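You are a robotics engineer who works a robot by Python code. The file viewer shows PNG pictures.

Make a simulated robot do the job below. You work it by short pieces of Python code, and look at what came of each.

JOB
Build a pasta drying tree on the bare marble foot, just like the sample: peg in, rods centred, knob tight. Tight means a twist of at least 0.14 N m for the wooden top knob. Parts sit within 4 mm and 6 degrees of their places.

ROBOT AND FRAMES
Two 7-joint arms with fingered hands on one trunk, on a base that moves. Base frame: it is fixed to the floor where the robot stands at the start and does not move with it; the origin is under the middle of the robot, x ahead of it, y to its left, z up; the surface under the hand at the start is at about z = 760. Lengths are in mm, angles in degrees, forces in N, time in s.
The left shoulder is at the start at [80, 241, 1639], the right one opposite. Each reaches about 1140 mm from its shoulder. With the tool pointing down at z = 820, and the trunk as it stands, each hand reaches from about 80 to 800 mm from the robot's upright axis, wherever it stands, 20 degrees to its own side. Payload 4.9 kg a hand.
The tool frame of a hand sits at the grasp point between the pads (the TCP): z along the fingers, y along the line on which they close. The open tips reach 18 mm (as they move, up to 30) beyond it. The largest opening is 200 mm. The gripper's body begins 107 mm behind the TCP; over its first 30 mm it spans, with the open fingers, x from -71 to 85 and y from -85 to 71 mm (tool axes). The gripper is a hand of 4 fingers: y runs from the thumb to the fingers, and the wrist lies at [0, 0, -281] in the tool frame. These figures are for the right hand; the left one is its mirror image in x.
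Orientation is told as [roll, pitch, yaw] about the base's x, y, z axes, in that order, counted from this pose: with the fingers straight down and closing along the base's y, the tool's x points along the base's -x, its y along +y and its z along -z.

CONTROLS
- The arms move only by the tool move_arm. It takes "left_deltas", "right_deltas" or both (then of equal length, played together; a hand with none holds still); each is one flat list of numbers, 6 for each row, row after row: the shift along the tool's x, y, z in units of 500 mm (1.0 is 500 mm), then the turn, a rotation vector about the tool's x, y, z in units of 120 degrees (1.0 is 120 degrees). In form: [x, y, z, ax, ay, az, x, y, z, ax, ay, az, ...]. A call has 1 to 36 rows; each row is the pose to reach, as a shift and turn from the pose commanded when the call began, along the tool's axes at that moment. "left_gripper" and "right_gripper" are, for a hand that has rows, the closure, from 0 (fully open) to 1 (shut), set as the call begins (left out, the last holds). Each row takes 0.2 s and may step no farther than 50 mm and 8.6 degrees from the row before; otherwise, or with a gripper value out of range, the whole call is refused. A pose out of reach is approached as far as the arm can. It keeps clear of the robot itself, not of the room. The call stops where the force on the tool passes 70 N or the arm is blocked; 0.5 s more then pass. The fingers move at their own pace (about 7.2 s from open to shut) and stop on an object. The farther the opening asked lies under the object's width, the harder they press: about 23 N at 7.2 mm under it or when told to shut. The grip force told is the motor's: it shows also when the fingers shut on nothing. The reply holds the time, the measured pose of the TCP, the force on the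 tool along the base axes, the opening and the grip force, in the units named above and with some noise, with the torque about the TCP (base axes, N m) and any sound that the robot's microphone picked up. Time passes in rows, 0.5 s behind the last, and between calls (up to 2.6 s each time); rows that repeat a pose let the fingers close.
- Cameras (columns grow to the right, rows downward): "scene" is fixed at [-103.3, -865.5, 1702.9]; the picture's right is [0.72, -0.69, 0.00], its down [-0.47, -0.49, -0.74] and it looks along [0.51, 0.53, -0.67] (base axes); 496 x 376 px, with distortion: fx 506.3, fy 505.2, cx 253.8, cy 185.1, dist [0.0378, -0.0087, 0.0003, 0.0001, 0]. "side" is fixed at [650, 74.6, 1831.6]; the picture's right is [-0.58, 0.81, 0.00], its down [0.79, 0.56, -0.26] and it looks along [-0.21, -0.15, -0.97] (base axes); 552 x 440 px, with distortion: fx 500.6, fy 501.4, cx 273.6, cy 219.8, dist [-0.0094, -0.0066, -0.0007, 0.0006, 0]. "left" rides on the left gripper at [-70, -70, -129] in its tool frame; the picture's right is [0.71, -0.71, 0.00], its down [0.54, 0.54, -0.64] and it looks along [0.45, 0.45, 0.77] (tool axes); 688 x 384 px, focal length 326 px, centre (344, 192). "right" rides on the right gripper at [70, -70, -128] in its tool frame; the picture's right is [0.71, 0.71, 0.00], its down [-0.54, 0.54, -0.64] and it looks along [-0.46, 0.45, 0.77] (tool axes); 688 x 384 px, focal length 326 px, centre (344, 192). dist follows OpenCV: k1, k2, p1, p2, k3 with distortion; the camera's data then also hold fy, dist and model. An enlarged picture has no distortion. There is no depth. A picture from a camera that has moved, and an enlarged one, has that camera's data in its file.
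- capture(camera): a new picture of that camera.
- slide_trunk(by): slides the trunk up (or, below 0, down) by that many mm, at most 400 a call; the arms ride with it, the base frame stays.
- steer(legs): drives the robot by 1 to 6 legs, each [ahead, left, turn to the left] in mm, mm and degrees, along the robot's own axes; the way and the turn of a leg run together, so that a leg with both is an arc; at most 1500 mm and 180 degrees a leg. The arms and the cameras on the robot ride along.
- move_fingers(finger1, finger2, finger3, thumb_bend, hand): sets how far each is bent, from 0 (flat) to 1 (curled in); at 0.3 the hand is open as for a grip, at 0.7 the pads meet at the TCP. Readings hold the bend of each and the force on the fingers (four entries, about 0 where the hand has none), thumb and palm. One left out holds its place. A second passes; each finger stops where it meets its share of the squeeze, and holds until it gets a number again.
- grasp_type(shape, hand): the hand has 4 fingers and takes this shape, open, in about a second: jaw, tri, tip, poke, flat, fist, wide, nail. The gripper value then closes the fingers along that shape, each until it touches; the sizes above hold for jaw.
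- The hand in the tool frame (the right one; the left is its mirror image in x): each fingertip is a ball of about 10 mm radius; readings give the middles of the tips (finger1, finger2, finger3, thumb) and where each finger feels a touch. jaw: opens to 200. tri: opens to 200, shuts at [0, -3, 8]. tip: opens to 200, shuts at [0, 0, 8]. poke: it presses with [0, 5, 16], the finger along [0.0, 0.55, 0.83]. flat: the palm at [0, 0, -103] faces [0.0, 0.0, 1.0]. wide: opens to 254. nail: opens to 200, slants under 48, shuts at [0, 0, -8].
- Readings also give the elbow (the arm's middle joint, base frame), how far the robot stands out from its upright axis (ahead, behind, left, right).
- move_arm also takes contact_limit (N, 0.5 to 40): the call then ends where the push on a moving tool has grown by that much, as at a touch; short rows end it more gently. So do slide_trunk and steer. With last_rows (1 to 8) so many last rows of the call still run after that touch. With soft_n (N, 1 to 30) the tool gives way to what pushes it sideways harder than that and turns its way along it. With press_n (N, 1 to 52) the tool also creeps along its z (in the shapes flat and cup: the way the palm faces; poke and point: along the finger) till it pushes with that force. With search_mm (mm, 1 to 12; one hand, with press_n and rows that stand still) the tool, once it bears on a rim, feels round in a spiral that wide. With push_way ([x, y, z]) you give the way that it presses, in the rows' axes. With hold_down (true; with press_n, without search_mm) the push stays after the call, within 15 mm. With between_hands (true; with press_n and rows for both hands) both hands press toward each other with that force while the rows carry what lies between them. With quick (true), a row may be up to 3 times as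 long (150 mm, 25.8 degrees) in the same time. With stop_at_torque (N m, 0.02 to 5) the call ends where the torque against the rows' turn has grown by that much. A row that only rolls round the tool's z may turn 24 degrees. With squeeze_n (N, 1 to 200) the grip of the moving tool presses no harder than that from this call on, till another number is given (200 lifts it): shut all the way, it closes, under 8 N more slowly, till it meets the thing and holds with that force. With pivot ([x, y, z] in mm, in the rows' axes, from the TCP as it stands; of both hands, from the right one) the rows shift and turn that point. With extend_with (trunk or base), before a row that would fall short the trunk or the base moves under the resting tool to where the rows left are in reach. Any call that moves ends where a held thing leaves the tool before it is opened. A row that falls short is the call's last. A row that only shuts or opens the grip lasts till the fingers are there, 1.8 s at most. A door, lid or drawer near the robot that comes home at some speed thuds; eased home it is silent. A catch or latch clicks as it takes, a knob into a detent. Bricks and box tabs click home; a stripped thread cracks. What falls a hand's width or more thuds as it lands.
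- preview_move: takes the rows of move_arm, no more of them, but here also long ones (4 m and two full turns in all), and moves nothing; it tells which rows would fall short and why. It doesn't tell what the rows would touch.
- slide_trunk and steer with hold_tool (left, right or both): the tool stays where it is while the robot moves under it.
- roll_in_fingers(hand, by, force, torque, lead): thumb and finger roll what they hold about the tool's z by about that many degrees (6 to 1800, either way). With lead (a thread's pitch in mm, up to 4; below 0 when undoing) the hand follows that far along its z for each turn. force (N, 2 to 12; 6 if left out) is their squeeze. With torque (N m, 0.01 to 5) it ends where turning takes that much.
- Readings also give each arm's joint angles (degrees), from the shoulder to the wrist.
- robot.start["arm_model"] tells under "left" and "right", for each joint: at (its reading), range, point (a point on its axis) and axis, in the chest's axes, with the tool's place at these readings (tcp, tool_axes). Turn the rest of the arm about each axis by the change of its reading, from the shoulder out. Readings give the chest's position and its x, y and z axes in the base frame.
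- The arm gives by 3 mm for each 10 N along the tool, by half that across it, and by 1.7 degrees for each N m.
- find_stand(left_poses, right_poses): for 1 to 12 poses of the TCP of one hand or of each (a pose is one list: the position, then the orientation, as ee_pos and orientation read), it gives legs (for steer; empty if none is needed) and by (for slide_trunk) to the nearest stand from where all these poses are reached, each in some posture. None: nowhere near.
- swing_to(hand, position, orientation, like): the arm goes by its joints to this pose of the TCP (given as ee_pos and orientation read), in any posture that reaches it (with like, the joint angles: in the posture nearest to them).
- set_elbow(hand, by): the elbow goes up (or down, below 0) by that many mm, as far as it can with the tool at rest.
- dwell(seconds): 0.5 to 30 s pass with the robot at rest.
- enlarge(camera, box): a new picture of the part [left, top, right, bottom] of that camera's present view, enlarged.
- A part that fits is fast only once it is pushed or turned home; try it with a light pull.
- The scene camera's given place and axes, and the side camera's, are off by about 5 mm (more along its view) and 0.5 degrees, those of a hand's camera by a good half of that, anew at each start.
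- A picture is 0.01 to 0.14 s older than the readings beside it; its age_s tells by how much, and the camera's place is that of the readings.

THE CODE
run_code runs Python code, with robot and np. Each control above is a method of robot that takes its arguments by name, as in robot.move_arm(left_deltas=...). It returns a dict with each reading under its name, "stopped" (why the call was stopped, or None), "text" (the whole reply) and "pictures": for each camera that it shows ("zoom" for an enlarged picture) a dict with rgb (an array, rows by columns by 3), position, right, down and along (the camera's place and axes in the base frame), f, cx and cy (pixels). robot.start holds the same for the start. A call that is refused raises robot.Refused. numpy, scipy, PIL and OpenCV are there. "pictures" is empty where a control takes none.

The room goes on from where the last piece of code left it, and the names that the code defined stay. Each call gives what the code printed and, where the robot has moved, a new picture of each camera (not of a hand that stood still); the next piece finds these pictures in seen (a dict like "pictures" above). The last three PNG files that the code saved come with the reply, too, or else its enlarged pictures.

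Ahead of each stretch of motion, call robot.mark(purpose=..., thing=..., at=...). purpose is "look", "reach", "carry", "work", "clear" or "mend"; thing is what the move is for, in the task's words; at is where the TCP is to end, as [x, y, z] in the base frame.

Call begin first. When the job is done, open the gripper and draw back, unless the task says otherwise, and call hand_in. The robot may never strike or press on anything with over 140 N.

Request:
begin()

```text
The code runs in /workdir/runs/start0.
time_s: 0.0
left_ee_pos: [581.8, 79.6, 1027.3]
left_orientation: [0.1, 0.1, 0.0]
left_ft_force: [0.1, 1.0, -0.2]
left_ft_torque: [-0.01, 0.04, 0.0]
left_grip_width: 199.9
left_gripper_force: 0.1
left_shape: jaw
left_bend: [0.3, 0.3, 0.3, 0.3]
left_finger forces: [0.1, 0.1, 0.0, 0.0, 0.0, 0.0]
left_fingertips: [[-109.9, 0.1, 8.1], [0.3, 110.1, 8.7], [109.7, -0.4, 8.3], [-0.5, -109.8, 8.5]]
left_joint angles: [-18.9, 10.4, 1.2, 99.8, -0.3, -110.1, 107.6]
left_elbow: [194.8, 203.9, 1205.3]
right_ee_pos: [538.8, -433.8, 1053.8]
right_orientation: [0.1, 0.1, 0.0]
right_ft_force: [0.4, -0.7, 1.0]
right_ft_torque: [0.0, 0.0, -0.02]
right_grip_width: 200.1
right_gripper_force: 0.0
right_shape: jaw
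right_bend: [0.3, 0.3, 0.3, 0.3]
right_finger forces: [0.1, 0.1, 0.1, 0.1, 0.0, 0.0]
right_fingertips: [[109.1, -0.1, 7.5], [-0.5, 109.1, 7.5], [-109.1, 0.4, 8.1], [0.3, -109.6, 7.5]]
right_joint angles: [18.5, 7.6, 4.8, 107.1, -0.7, -114.6, -113.5]
right_elbow: [173.3, -273.7, 1201.2]
trunk travel left (down, up): [-657.0, 183.0]
robot x, y, heading: [-1.3, 0.2, 0.0]
stands out: [703.0, 300.0, 339.0, 554.0]
chest position: [5.2, -1.5, 1638.5]
chest axes: [[1.0, 0.0, -0.0033], [0.0, 1.0, 0.001], [0.0033, -0.001, 1.0]]
at 0 s; pictures: scene, right, left, side
```

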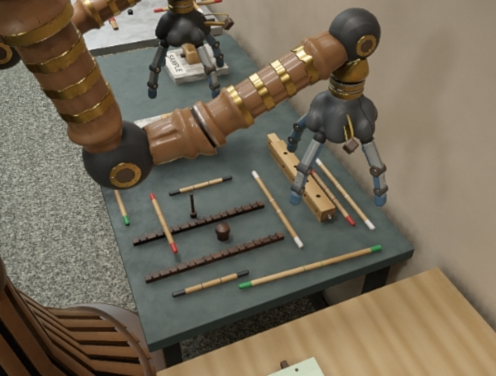

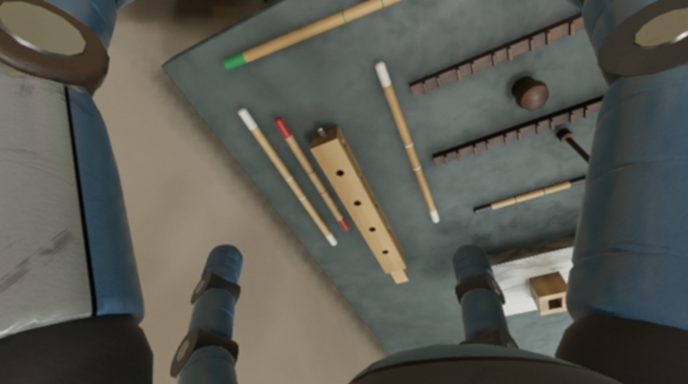

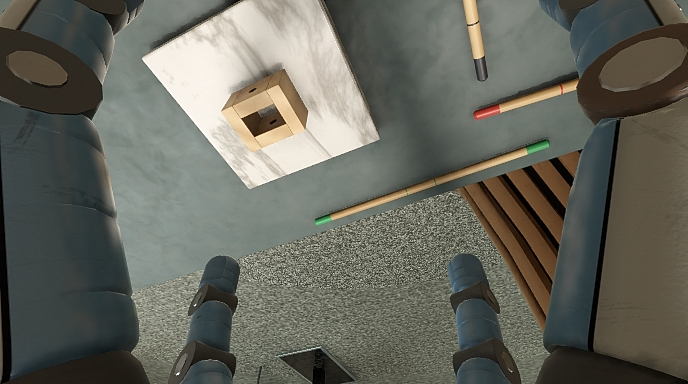

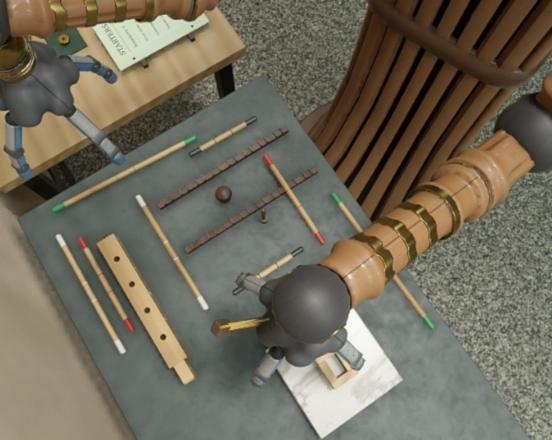

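```python
import cv2, os
from PIL import Image
print(robot.start.keys())
print(robot.start["arm_model"])
for k,v in robot.start["pictures"].items():
    print(k,{a:(b if a!='rgb' else b.shape) for a,b in v.items()})
r=robot.enlarge(camera="scene",box=[90,0,270,135])
print(r["text"])
print({a:(b if a!='rgb' else b.shape) for a,b in r["pictures"]["zoom"].items()})
r2=robot.enlarge(camera="scene",box=[100,120,400,320])
r3=robot.enlarge(camera="side",box=[30,100,350,400])
```

```text
dict_keys(['stopped', 'text', 'time_s', 'left_ee_pos', 'left_orientation', 'left_ft_force', 'left_ft_torque', 'left_grip_width', 'left_gripper_force', 'left_shape', 'left_bend', 'left_finger forces', 'left_fingertips', 'left_joint angles', 'left_elbow', 'right_ee_pos', 'right_orientation', 'right_ft_force', 'right_ft_torque', 'right_grip_width', 'right_gripper_force', 'right_shape', 'right_bend', 'right_finger forces', 'right_fingertips', 'right_joint angles', 'right_elbow', 'trunk travel left (down, up)', 'robot x, y, heading', 'stands out', 'chest position', 'chest axes', 'pictures', 'arm_model'])
{'left': {'at': [-18.86, 10.42, 1.19, 99.83, -0.27, -110.12, 107.6], 'range': [[-107.0, 107.0], [-66.0, 124.0], [-147.0, 147.0], [2.0, 147.0], [-164.0, 164.0], [-115.0, 115.0], [-172.0, 172.0]], 'point': [[74.3, 242.7, 110.5], [74.6, 242.6, 0.2], [98.0, 234.6, -131.7], [191.4, 203.6, -431.8], [323.1, 161.6, -424.4], [573.8, 82.0, -326.4], [574.2, 81.9, -396.4]], 'axis': [[-0.0033, 0.001, 1.0], [-0.3233, -0.9463, -0.0001], [-0.1743, 0.0594, 0.9829], [-0.304, -0.9527, 0.0037], [-0.8931, 0.2837, -0.3492], [-0.3025, -0.9532, -0.0007], [-0.0054, 0.001, 1.0]], 'slides': [False, False, False, False, False, False, False], 'tcp': [575.3, 81.7, -607.1], 'tool_axes': [[-1.0, 0.0001, -0.0054], [0.0001, 1.0, -0.001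], [0.0054, -0.001, -1.0]]}, 'right': {'at': [18.46, 7.63, 4.82, 107.08, -0.65, -114.56, -113.51], 'range': [[-107.0, 107.0], [-66.0, 124.0], [-147.0, 147.0], [2.0, 147.0], [-164.0, 164.0], [-115.0, 115.0], [-172.0, 172.0]], 'point': [[74.3, -239.2, 110.9], [74.6, -239.3, 0.6], [92.0, -245.1, -132.3], [170.1, -274.8, -436.8], [296.1, -329.2, -418.8], [529.6, -430.9, -300.7], [530.0, -431.0, -370.7]], 'axis': [[0.0033, -0.001, -1.0], [-0.3167, -0.9485, -0.0001], [0.1292, -0.043, -0.9907], [-0.3946, -0.9188, -0.0116], [0.8317, -0.3624, 0.4207], [-0.399, -0.917, -0.0013], [0.0056, -0.001, -1.0]], 'slides': [False, False, False, False, False, False, False], 'tcp': [531.2, -431.2, -581.4], 'tool_axes': [[-1.0, 0.0001, -0.0056], [0.0001, 1.0, -0.001], [0.0056, -0.001, -1.0]]}}
scene {'position': array([-103.3, -865.5, 1702.9]), 'right': array([ 0.7234, -0.6905,  0.    ]), 'down': array([-0.4652, -0.4874, -0.739 ]), 'along': array([ 0.5102,  0.5345, -0.6738]), 'f': 506.3, 'cx': 253.8, 'cy': 185.1, 'fy': 505.2, 'dist': array([ 0.0378, -0.0087,  0.0003,  0.0001,  0.    ]), 'model': 'radial', 'age_s': 0.089, 'rgb': (376, 496, 3)}
right {'position': array([ 468. , -503.3, 1179.9]), 'right': array([-0.7078,  0.7064,  0.0017]), 'down': array([0.5412, 0.5406, 0.6441]), 'along': array([ 0.454 ,  0.4568, -0.7649]), 'f': 326.5, 'cx': 344.0, 'cy': 192.0, 'age_s': 0.05, 'rgb': (384, 688, 3)}
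left {'position': array([ 651.6,    9.9, 1158.9]), 'right': array([-7.065e-01, -7.077e-01,  6.000e-04]), 'down': array([-0.5416,  0.5412,  0.6433]), 'along': array([-0.4556,  0.4541, -0.7657]), 'f': 326.5, 'cx': 344.0, 'cy': 192.0, 'age_s': 0.027, 'rgb': (384, 688, 3)}
side {'position': array([ 650. ,   74.6, 1831.6]), 'right': array([-0.5805,  0.8143,  0.    ]), 'down': array([ 0.7862,  0.5605, -0.2601]), 'along': array([-0.2118, -0.151 , -0.9656]), 'f': 500.6, 'cx': 273.6, 'cy': 219.8, 'fy': 501.4, 'dist': array([-0.0094, -0.0066, -0.0007,  0.0006,  0.    ]), 'model': 'radial', 'age_s': 0.065, 'rgb': (440, 552, 3)}
2.77 times; it has an f, cx and cy of its own
{'position': array([-103.3, -865.5, 1702.9]), 'right': array([ 0.7234, -0.6905,  0.    ]), 'down': array([-0.4652, -0.4874, -0.739 ]), 'along': array([ 0.5102,  0.5345, -0.6738]), 'f': 1400.6, 'cx': 451.2, 'cy': 512.1, 'age_s': 0.089, 'rgb': (375, 496, 3)}
at 0 s; pictures: 002_zoom.png, 003_zoom.png, 004_zoom.png
```

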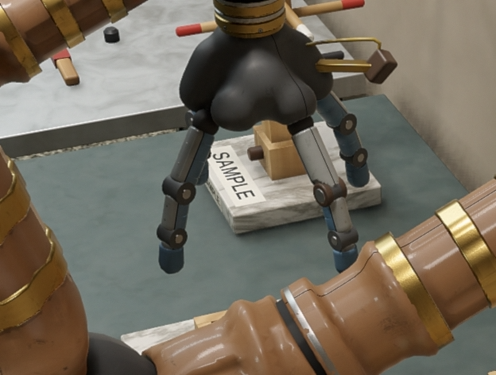

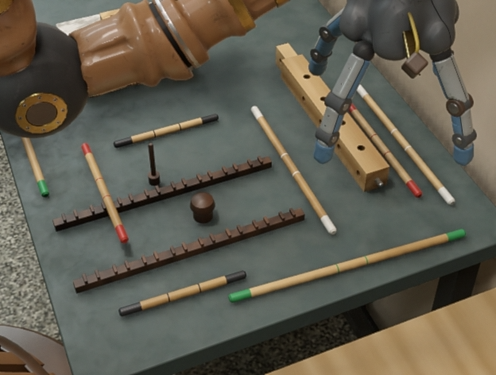

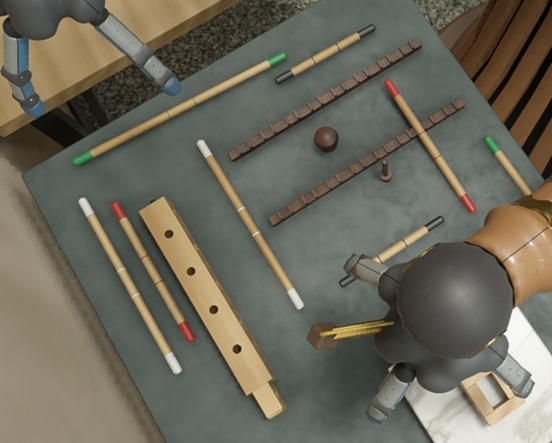

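```python
np.set_printoptions(precision=2,suppress=True,linewidth=150)
def ray(c,u,v):
    x=(u-c['cx'])/c['f']; y=(v-c['cy'])/c.get('fy',c['f'])
    if 'dist' in c and c['dist'] is not None:
        K=np.array([[c['f'],0,c['cx']],[0,c.get('fy',c['f']),c['cy']],[0,0,1.]])
        x,y=cv2.undistortPoints(np.array([[[u,v]]],float),K,np.array(c['dist'],float))[0,0]
    d=np.array(c['right'])*x+np.array(c['down'])*y+np.array(c['along'])
    return np.array(c['position'],float),d/np.linalg.norm(d)
def onz(c,u,v,z):
    o,d=ray(c,u,v); return o+d*(z-o[2])/d[2]
def proj(c,P):
    q=np.array(P,float)-c['position']; z=q@c['along']; x=q@c['right']/z; y=q@c['down']/z
    if 'dist' in c and c['dist'] is not None:
        k1,k2,p1,p2,k3=c['dist']; r2=x*x+y*y; s=1+k1*r2+k2*r2*r2+k3*r2**3
        x,y=x*s+2*p1*x*y+p2*(r2+2*x*x), y*s+p1*(r2+2*y*y)+2*p2*x*y
    return np.array([c['cx']+c['f']*x,c['cy']+c.get('fy',c['f'])*y])
def tri(*obs):
    A=np.zeros((3,3));b=np.zeros(3);rs=[]
    for c,u,v in obs:
        o,d=ray(c,u,v);M=np.eye(3)-np.outer(d,d);A+=M;b+=M@o;rs.append((o,M))
    P=np.linalg.solve(A,b)
    return P,[round(float(np.linalg.norm(M@(P-o))),2) for o,M in rs]
def zoom(cam,box):
    return robot.enlarge(camera=cam,box=[int(b) for b in box])["pictures"]["zoom"]
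S=robot.start["pictures"]
za=zoom("scene",[140,0,240,76])
zb=zoom("scene",[160,180,243,243])
zc=zoom("side",[200,150,300,230])
print(onz(S['scene'],175,84,760),onz(S['scene'],228,74,760))
```

```text
[776.04 458.76 760.  ] [957.51 381.67 760.  ]
at 0 s; pictures: 005_zoom.png, 006_zoom.png, 007_zoom.png
```

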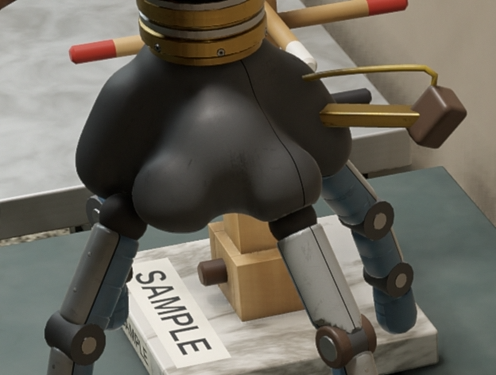

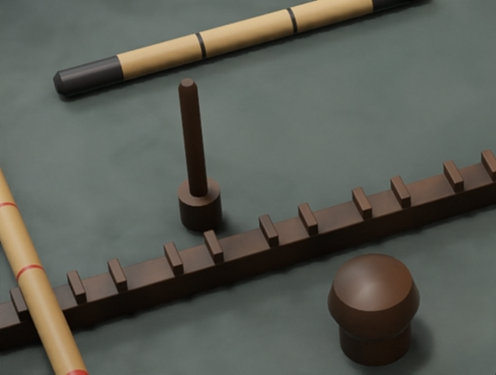

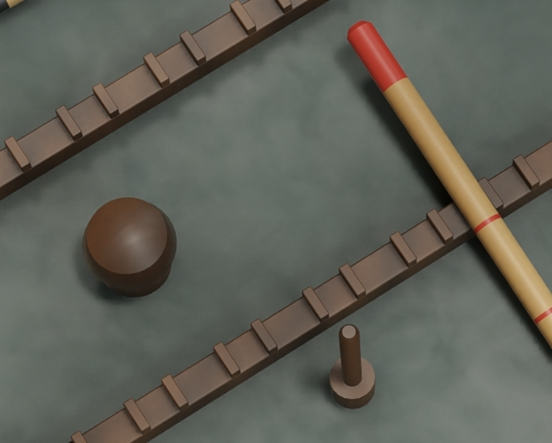

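```python
zd=zoom("right",[270,110,450,290])
ze=zoom("left",[200,50,330,165])
zf=zoom("scene",[255,120,385,240])
```

```text
at 0 s; pictures: 008_zoom.png, 009_zoom.png, 010_zoom.png
```

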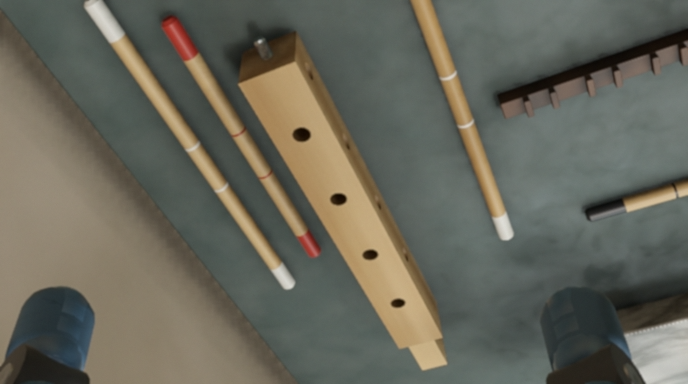

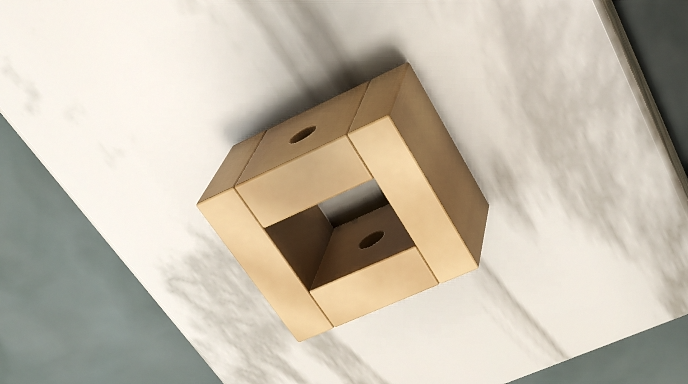

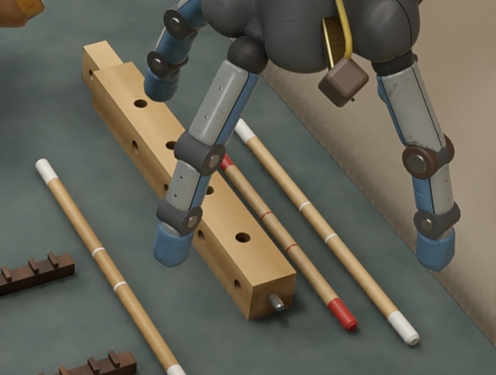

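```python
zg=zoom("side",[40,220,240,390])
zh=zoom("side",[270,290,450,440])
zi=zoom("right",[290,110,404,174])
```

```text
at 0 s; pictures: 011_zoom.png, 012_zoom.png, 013_zoom.png
```

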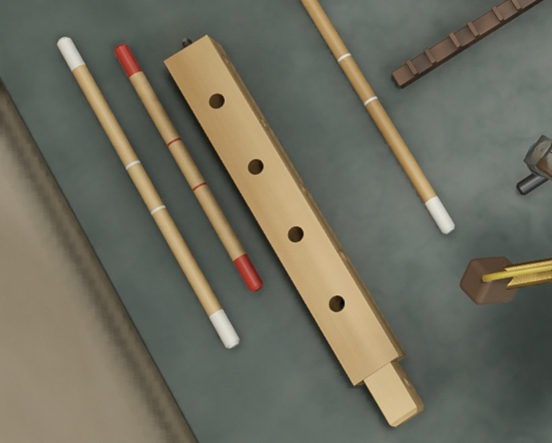

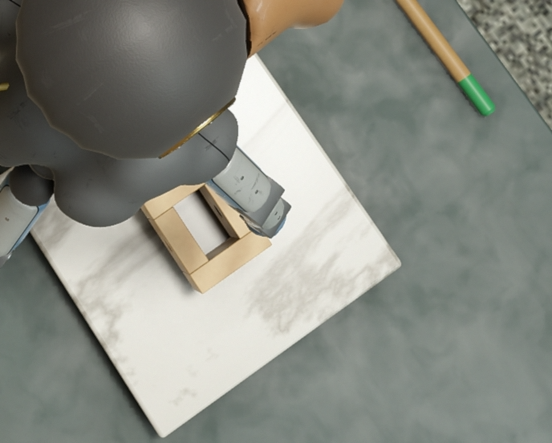

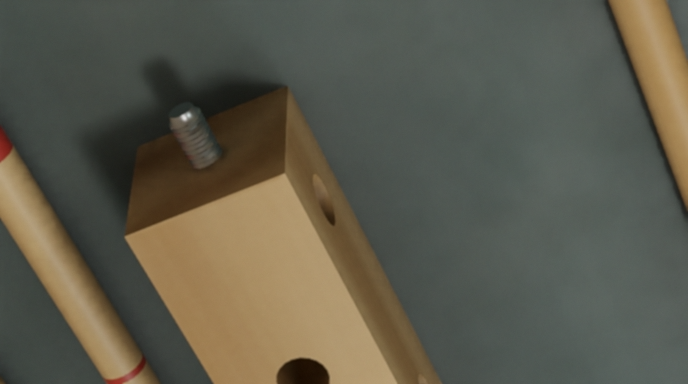

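```python
print('corner A',tri((zg,164,62),(zd,240,81),(zf,296,274)))
print('corner B',tri((zg,207,35),(zd,297,62),(zf,253,293)))
print('corner C',tri((zg,403,358),(zd,441,338),(zf,96,75)))
print('corner D',tri((zg,354,386),(zd,399,348),(zf,132,62)))
for a,b in zip([(216,101), (255,167), (296,234), (337,303)],[(301,134), (338,199), (370,254), (398,303)]):
    print('hole',tri((zg,*a),(zd,*b)))
print('h1',tri((zg,216,101),(zd,301,134),(zf,242,237)))
print('h4',tri((zg,337,303),(zd,398,303),(zf,140,103)))
print('pegtip',tri((zb,188,83),(zc,349,331)))
print('knob top',tri((zb,373,283),(zc,126,235)))
print('sock',tri((ze,197,204),(zh,201,293)))
for p in [(197,204),(388,116),(478,267),(300,341),(264,228),(374,178),(416,246),(310,291)]:
    print(onz(ze,*p,825))
for p in [(142,58),(249,189),(380,139)]:
    print(onz(S['left'],*p,782))
print(tri((S['left'],142,58),(zh,161,437)),tri((S['left'],249,189),(zh,401,264)))
```

```text
corner A (array([ 676.8 , -357.69,  795.65]), [7.92, 5.56, 7.98])
corner B (array([ 639.19, -343.85,  793.8 ]), [8.28, 2.61, 7.02])
corner C (array([748.39, -55.67, 796.4 ]), [6.84, 0.69, 6.2])
corner D (array([784.2 , -71.33, 799.46]), [9.18, 2.5, 8.74])
hole (array([ 679.81, -304.96,  793.85]), [4.59, 4.59])
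hole (array([ 702.39, -244.29,  795.89]), [4.81, 4.81])
hole (array([ 724.32, -184.04,  796.9 ]), [4.74, 4.74])
hole (array([ 746.45, -124.16,  798.99]), [4.96, 4.96])
h1 (array([ 676.88, -300.84,  798.3 ]), [8.18, 4.89, 8.8])
h4 (array([ 743.65, -120.44,  800.35]), [9.03, 3.06, 8.81])
pegtip (array([ 421.17, -104.78,  841.48]), [8.52, 8.52])
knob top (array([ 430.04, -208.33,  794.11]), [8.23, 8.23])
sock (array([634.31, 203.11, 854.24]), [0.87, 0.87])
[631.7  221.58 825.  ]
[605.4  153.06 825.  ]
[550.63 173.65 825.  ]
[576.49 242.31 825.  ]
[611.11 213.3  825.  ]
[595.89 172.78 825.  ]
[570.79 182.45 825.  ]
[586.04 222.5  825.  ]
[726.16 254.98 782.  ]
[531.93 329.79 782.  ]
[458.58 134.75 782.  ]
(array([721.79, 237.22, 808.96]), [0.98, 0.98]) (array([541.56, 306.56, 809.68]), [0.88, 0.88])
at 0 s; pictures: none, as the robot has not moved
```

```python
import time
t=time.time()
for i in range(4):
    r=robot.capture(camera="right"); c=r['pictures']['right']; print(list(r.keys())[:6],r.get('right_ee_pos'),c['position'],np.round(c['along'],4).tolist())
print(r['text'])
def mosaic(cam,s=3,box=None):
    base=robot.capture(camera=cam)['pictures'][cam]
    H,W=base['rgb'].shape[:2]
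    if box is None: box=[0,0,W,H]
    l,t,rr,b=box
    f=base['f']*s; cx=(base['cx']-l)*s; cy=(base['cy']-t)*s
    OW,OH=int((rr-l)*s),int((b-t)*s)
    acc=np.zeros((OH,OW,3),np.float32); wt=np.zeros((OH,OW),np.float32)
    w,h=int(W/s),int(H/s)
    nx=max(1,int(np.ceil((rr-l-w)/(w*0.9)))+1); ny=max(1,int(np.ceil((b-t-h)/(h*0.9)))+1)
    P=[]
    for y in np.linspace(t,max(t,b-h),ny):
        for x in np.linspace(l,max(l,rr-w),nx):
            x=int(min(x,W-w));y=int(min(y,H-h))
            z=zoom(cam,[x,y,x+w,y+h]); k=f/z['f']
            M=np.array([[k,0,cx-k*z['cx']],[0,k,cy-k*z['cy']]])
            hh,ww=z['rgb'].shape[:2]
            m=np.outer(np.minimum(np.arange(hh),np.arange(hh)[::-1]).clip(0,20)+.01,np.minimum(np.arange(ww),np.arange(ww)[::-1]).clip(0,20)+.01).astype(np.float32)
            acc+=cv2.warpAffine(z['rgb'].astype(np.float32)*m[...,None],M,(OW,OH)); wt+=cv2.warpAffine(m,M,(OW,OH))
            P.append(np.r_[z['position'],z['right'],z['down'],z['along']])
    P=np.mean(P,0)
    return dict(rgb=(acc/np.maximum(wt,1e-6)[...,None]).clip(0,255).astype(np.uint8),f=f,cx=cx,cy=cy,position=P[:3],right=P[3:6],down=P[6:9],along=P[9:12],cam=cam)
M0={c:mosaic(c,3) for c in ['scene','side','left','right']}
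for c in M0: Image.fromarray(M0[c]['rgb']).save(f'm0_{c}.jpg',quality=95)
print(time.time()-t)
Image.fromarray(M0['side']['rgb']).save('a.png');Image.fromarray(M0['scene']['rgb']).save('b.png');Image.fromarray(M0['right']['rgb']).save('c.png')
```

```text
['stopped', 'text', 'taken', 'pictures'] None [ 468.  -503.3 1179.9] [0.454, 0.4568, -0.7649]
['stopped', 'text', 'taken', 'pictures'] None [ 468.  -503.3 1179.9] [0.454, 0.4568, -0.7649]
['stopped', 'text', 'taken', 'pictures'] None [ 468.  -503.3 1179.9] [0.454, 0.4568, -0.7649]
['stopped', 'text', 'taken', 'pictures'] None [ 468.  -503.3 1179.9] [0.454, 0.4568, -0.7649]
taken
47.88956093788147
at 0 s; pictures: a.png, b.png
```

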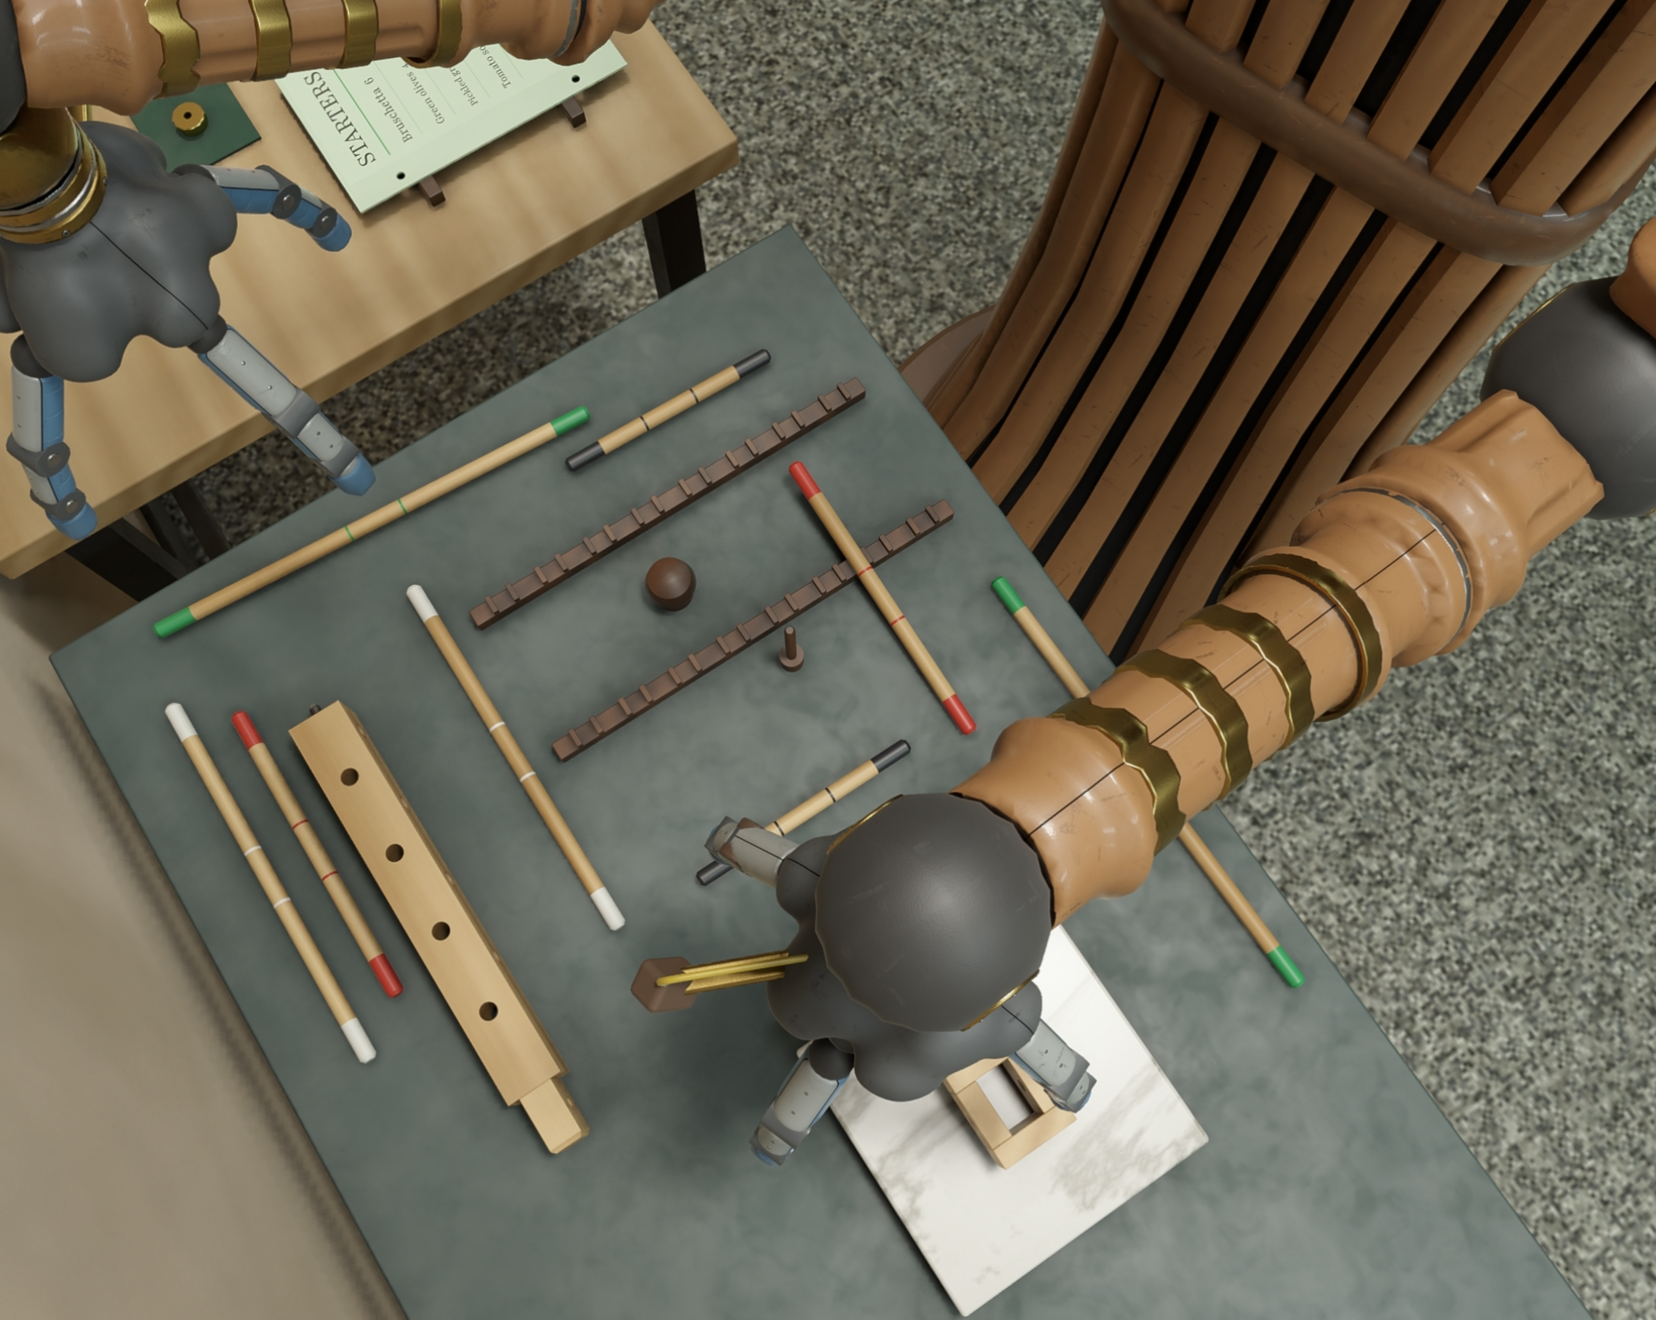

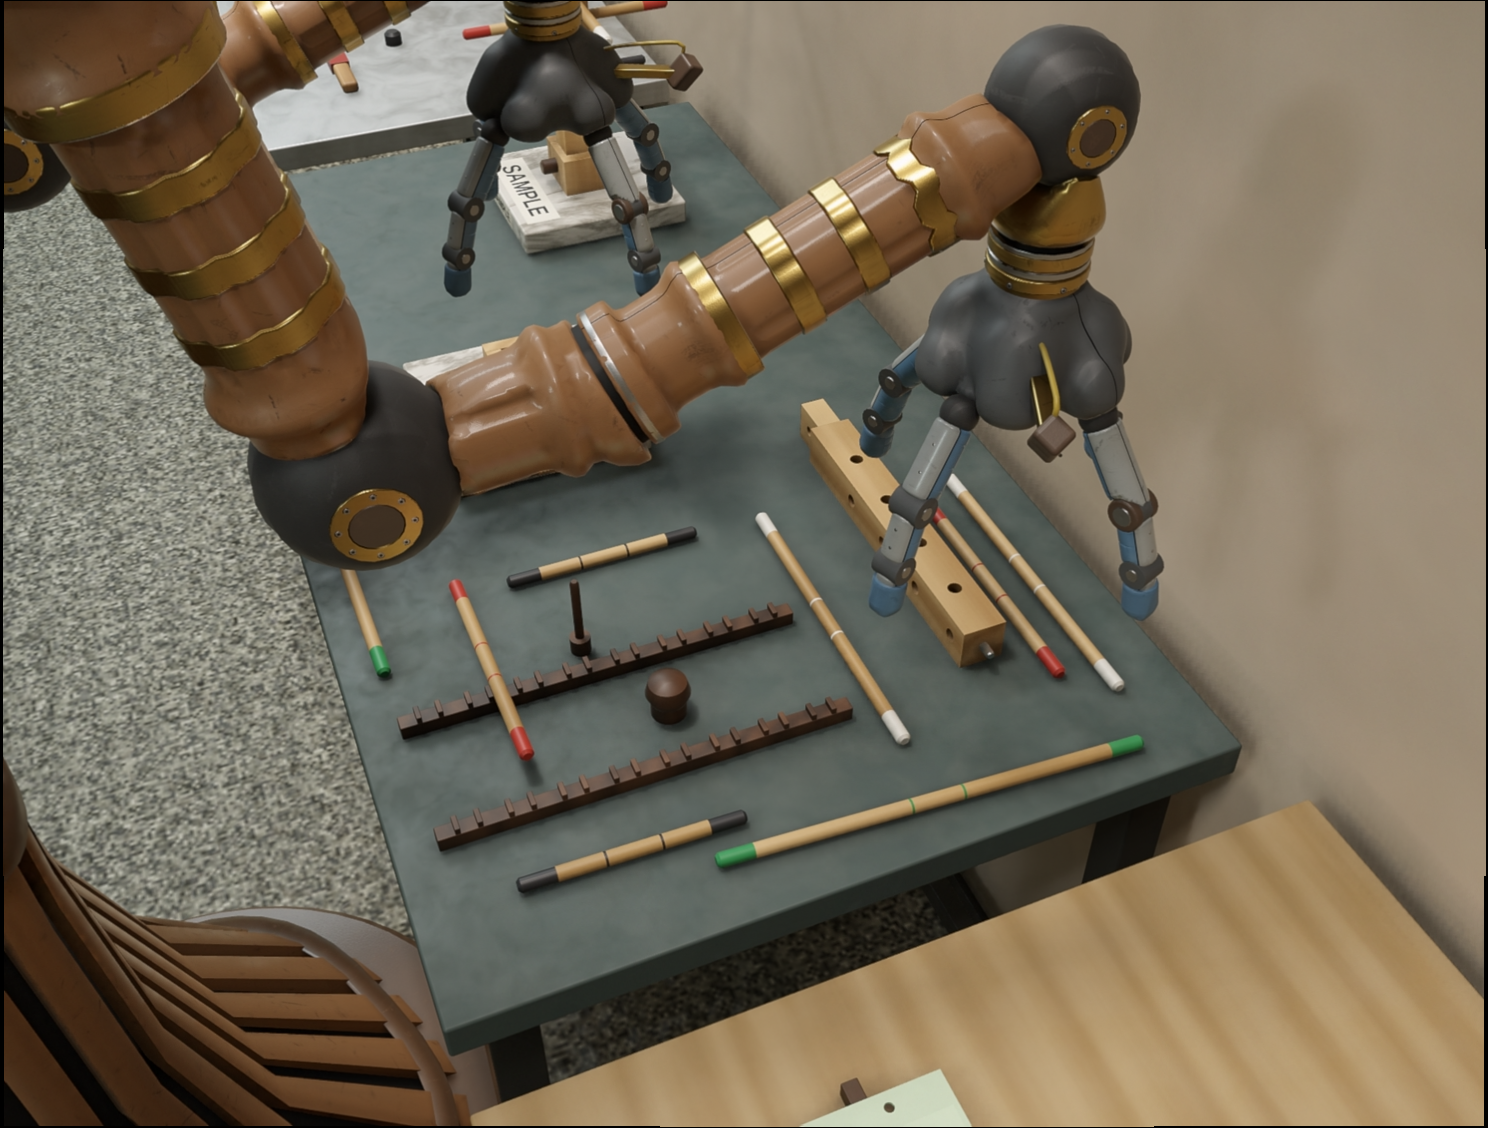

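View /workdir/runs/start0/m0_right.jpg

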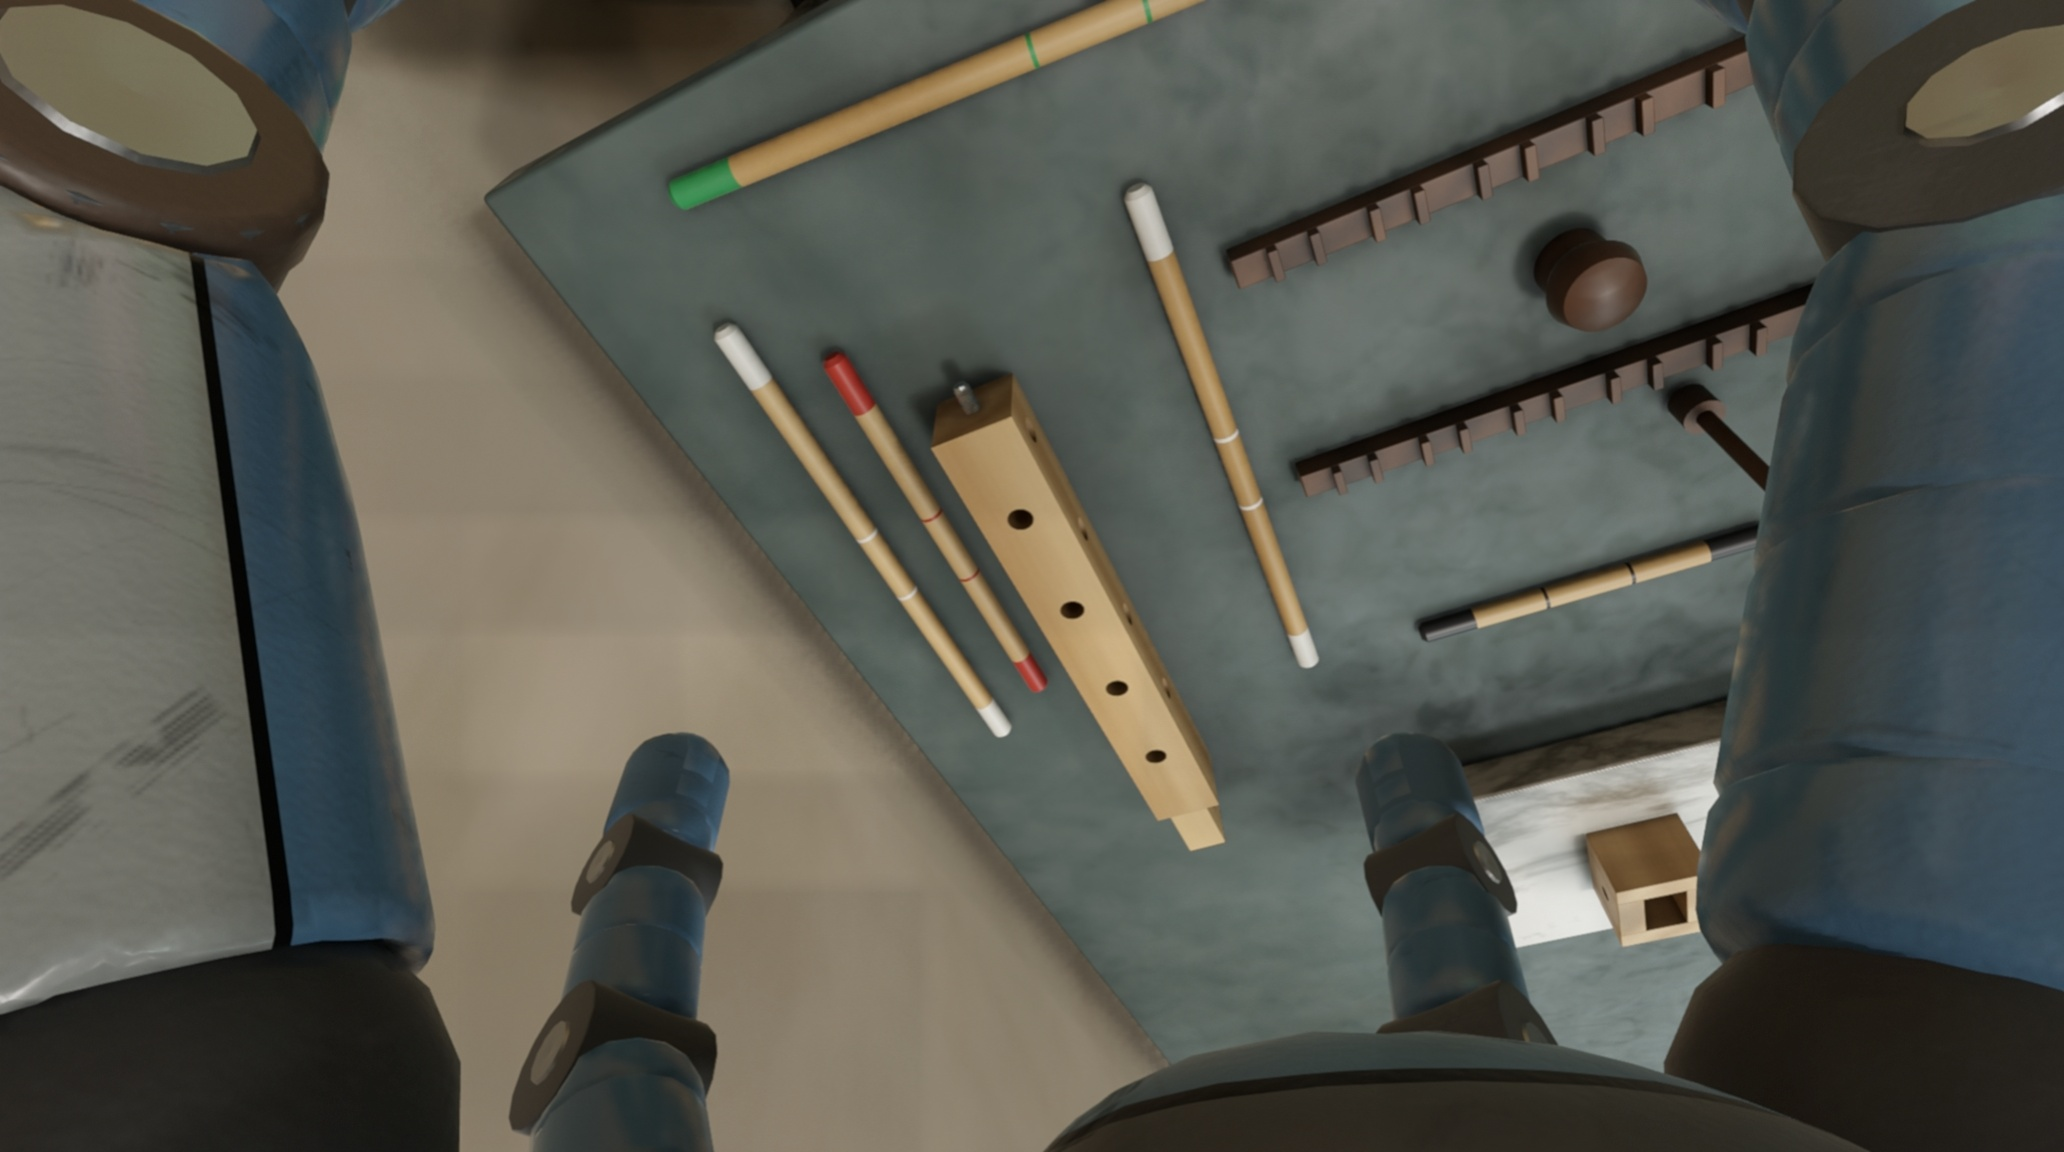

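View /workdir/runs/start0/m0_left.jpg

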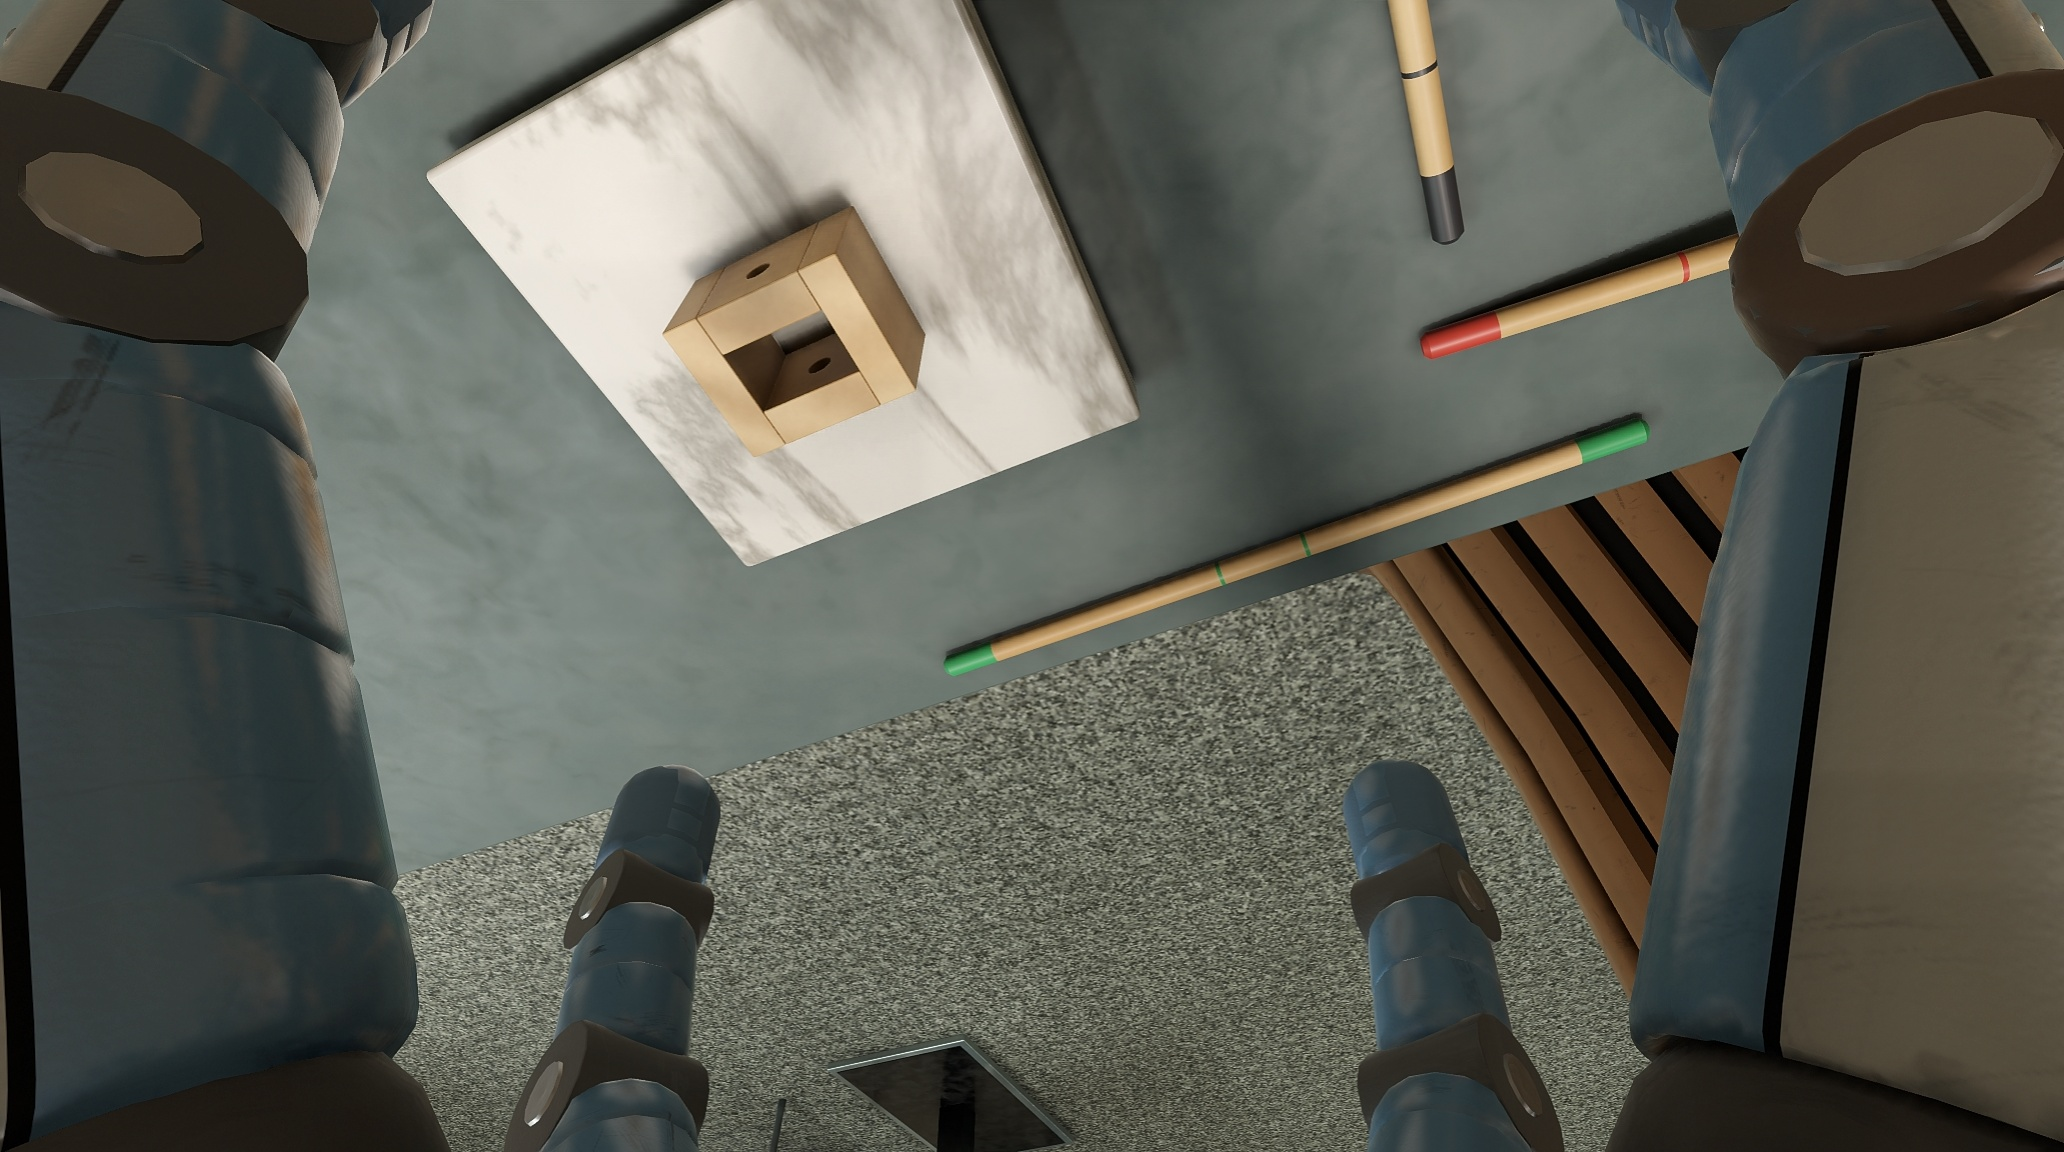

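```python
from scipy.spatial.transform import Rotation as Rot, Slerp
from scipy.optimize import least_squares
R0=np.diag([-1.,1,-1])
def R_of(o): return Rot.from_euler('xyz',o,degrees=True).as_matrix()@R0
def o_of(R): return Rot.from_matrix(R@R0).as_euler('xyz',degrees=True)
def pose(r,h): return np.array(r[h+'_ee_pos'],float),R_of(r[h+'_orientation'])
CAL={c:np.zeros(6) for c in ['scene','side','left','right']}
def cc(c,cal=None,cam=None):
    cam=cam or c['cam']; d=(cal or CAL)[cam]
    R=np.array([c['right'],c['down'],c['along']]).T; U,_,Vt=np.linalg.svd(R); R=U@Vt
    R2=R@Rot.from_rotvec(np.radians(d[3:6])).as_matrix()
    o=dict(c); o.update(position=c['position']+R@d[:3],right=R2[:,0],down=R2[:,1],along=R2[:,2]); return o
OBS=[]
def add(c,d,sig=1.0):
    for k,v in d.items(): OBS.append((c,k,np.array(v,float),sig))
add(M0['side'],dict(T1=(50,657),T2=(790,226),h1=(349,776),h2=(394,853),h3=(441,931),h4=(488,1011),A=(289,731),B=(340,701),C=(565,1072),D=(508,1105),
 G1a=(190,616),G1b=(349,533),G1c=(402,505),G1d=(555,426),K1a=(600,450),K1b=(645,423),K1c=(695,396),K1d=(737,372),
 W1a=(429,617),W1b=(498,727),W1c=(528,776),W1d=(600,893),W2a=(188,735),W2b=(253,850),W2c=(282,902),W2d=(351,1024),
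 R2a=(255,744),R2b=(300,824),R2c=(330,876),R2d=(377,959),R1a=(812,494),R1b=(864,571),R1c=(898,620),R1d=(951,698),
 K2b=(778,827),K2c=(831,795),K2d=(876,767),G2a=(1017,609),G2d=(1277,952),peg=(790,631),Fmp=(1209,1139),Fpp=(964,1315),Spp=(1005,1167),Smp=(1076,1120),Ipp=(1010,1132),Ipm=(977,1080)))
add(M0['scene'],dict(T1=(1241,745),T2=(445,1033),h1=(954,588),h4=(856,459),A=(1004,622),B=(963,636),
 G1a=(1111,749),G1b=(964,791),G1c=(911,806),G1d=(753,851),K1a=(711,828),K1b=(661,842),K1c=(606,858),K1d=(554,874),
 W1a=(890,716),W1b=(837,635),W1c=(815,602),W1d=(770,532),W2a=(1100,664),W2b=(1038,590),W2c=(1013,559),W2d=(961,494),
 R2a=(1043,652),R2b=(999,597),R2c=(975,566),R1a=(518,731),R1b=(495,678),R1c=(481,646),R1d=(460,599),
 K2a=(667,540),K2b=(626,550),K2c=(580,563),K2d=(539,574),G2a=(377,651),peg=(574,583)))
add(M0['right'],dict(T1=(486,199),h1=(1020,519),h2=(1072,610),h3=(1117,688),h4=(1155,756),A=(932,447),B=(1011,416),C=(1217,804),D=(1157,820),
 G1a=(734,171),G1b=(1033,50),G1c=(1147,7),W1a=(1160,255),W1b=(1226,436),W1c=(1251,503),W1d=(1299,634),W2a=(761,384),W2b=(867,535),W2c=(908,593),W2d=(988,706),
 R2a=(865,409),R2b=(932,515),R2c=(969,575),R2d=(1023,659),K2a=(1476,618),K2b=(1546,598),K2c=(1631,573),K2d=(1707,551),Spm=(1619,894),Spp=(1623,945),Ipm=(1645,900),Ipp=(1646,930)))
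add(M0['left'],dict(Fpp=(427,176),Fmp=(749,566),Spp=(664,333),Spm=(834,253),Smp=(756,458),Ipp=(724,354),Ipm=(822,311),K2c=(1419,69),K2d=(1437,172),R1d=(1498,325),R1c=(1684,267),G2a=(1579,451),G2d=(994,652)))
KNOWN={}
st=robot.start
nomt={'right':[(110,0,8),(0,110,8),(-110,0,8),(0,-110,8)],'left':[(-110,0,8),(0,110,8),(110,0,8),(0,-110,8)]}
for h in ['left','right']:
    p,R=pose(st,h)
    for i,t in enumerate(nomt[h]):
        KNOWN[f'{h}0_{i}']=(p+R@np.array(t),1.0)
        print(h,i,[proj(M0[c],p+R@np.array(t)) for c in ['side','scene',h]])
```

```text
left 0 [array([ 781.7 , 1138.06]), array([675.65, 195.16]), array([398.9 , -25.79])]
left 1 [array([1076.95, 1086.28]), array([503.86, 192.78]), array([685.22, 777.95])]
left 2 [array([1017.47,  794.61]), array([475.99, 286.11]), array([1377.07,  777.99])]
left 3 [array([736.22, 841.59]), array([663.43, 288.89]), array([1663.73,  -24.6 ])]
right 0 [array([334.68, 226.1 ]), array([900.96, 599.53]), array([1676.99,  -12.26])]
right 1 [array([357.5, 469.7]), array([891.01, 444.55]), array([1377.9 ,  798.09])]
right 2 [array([ 78.37, 513.05]), array([1114.73,  448.21]), array([674.29, 797.29])]
right 3 [array([ 68.1 , 265.72]), array([1151.98,  604.03]), array([367.6 , -13.87])]
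at 0 s; pictures: none, as the robot has not moved
```

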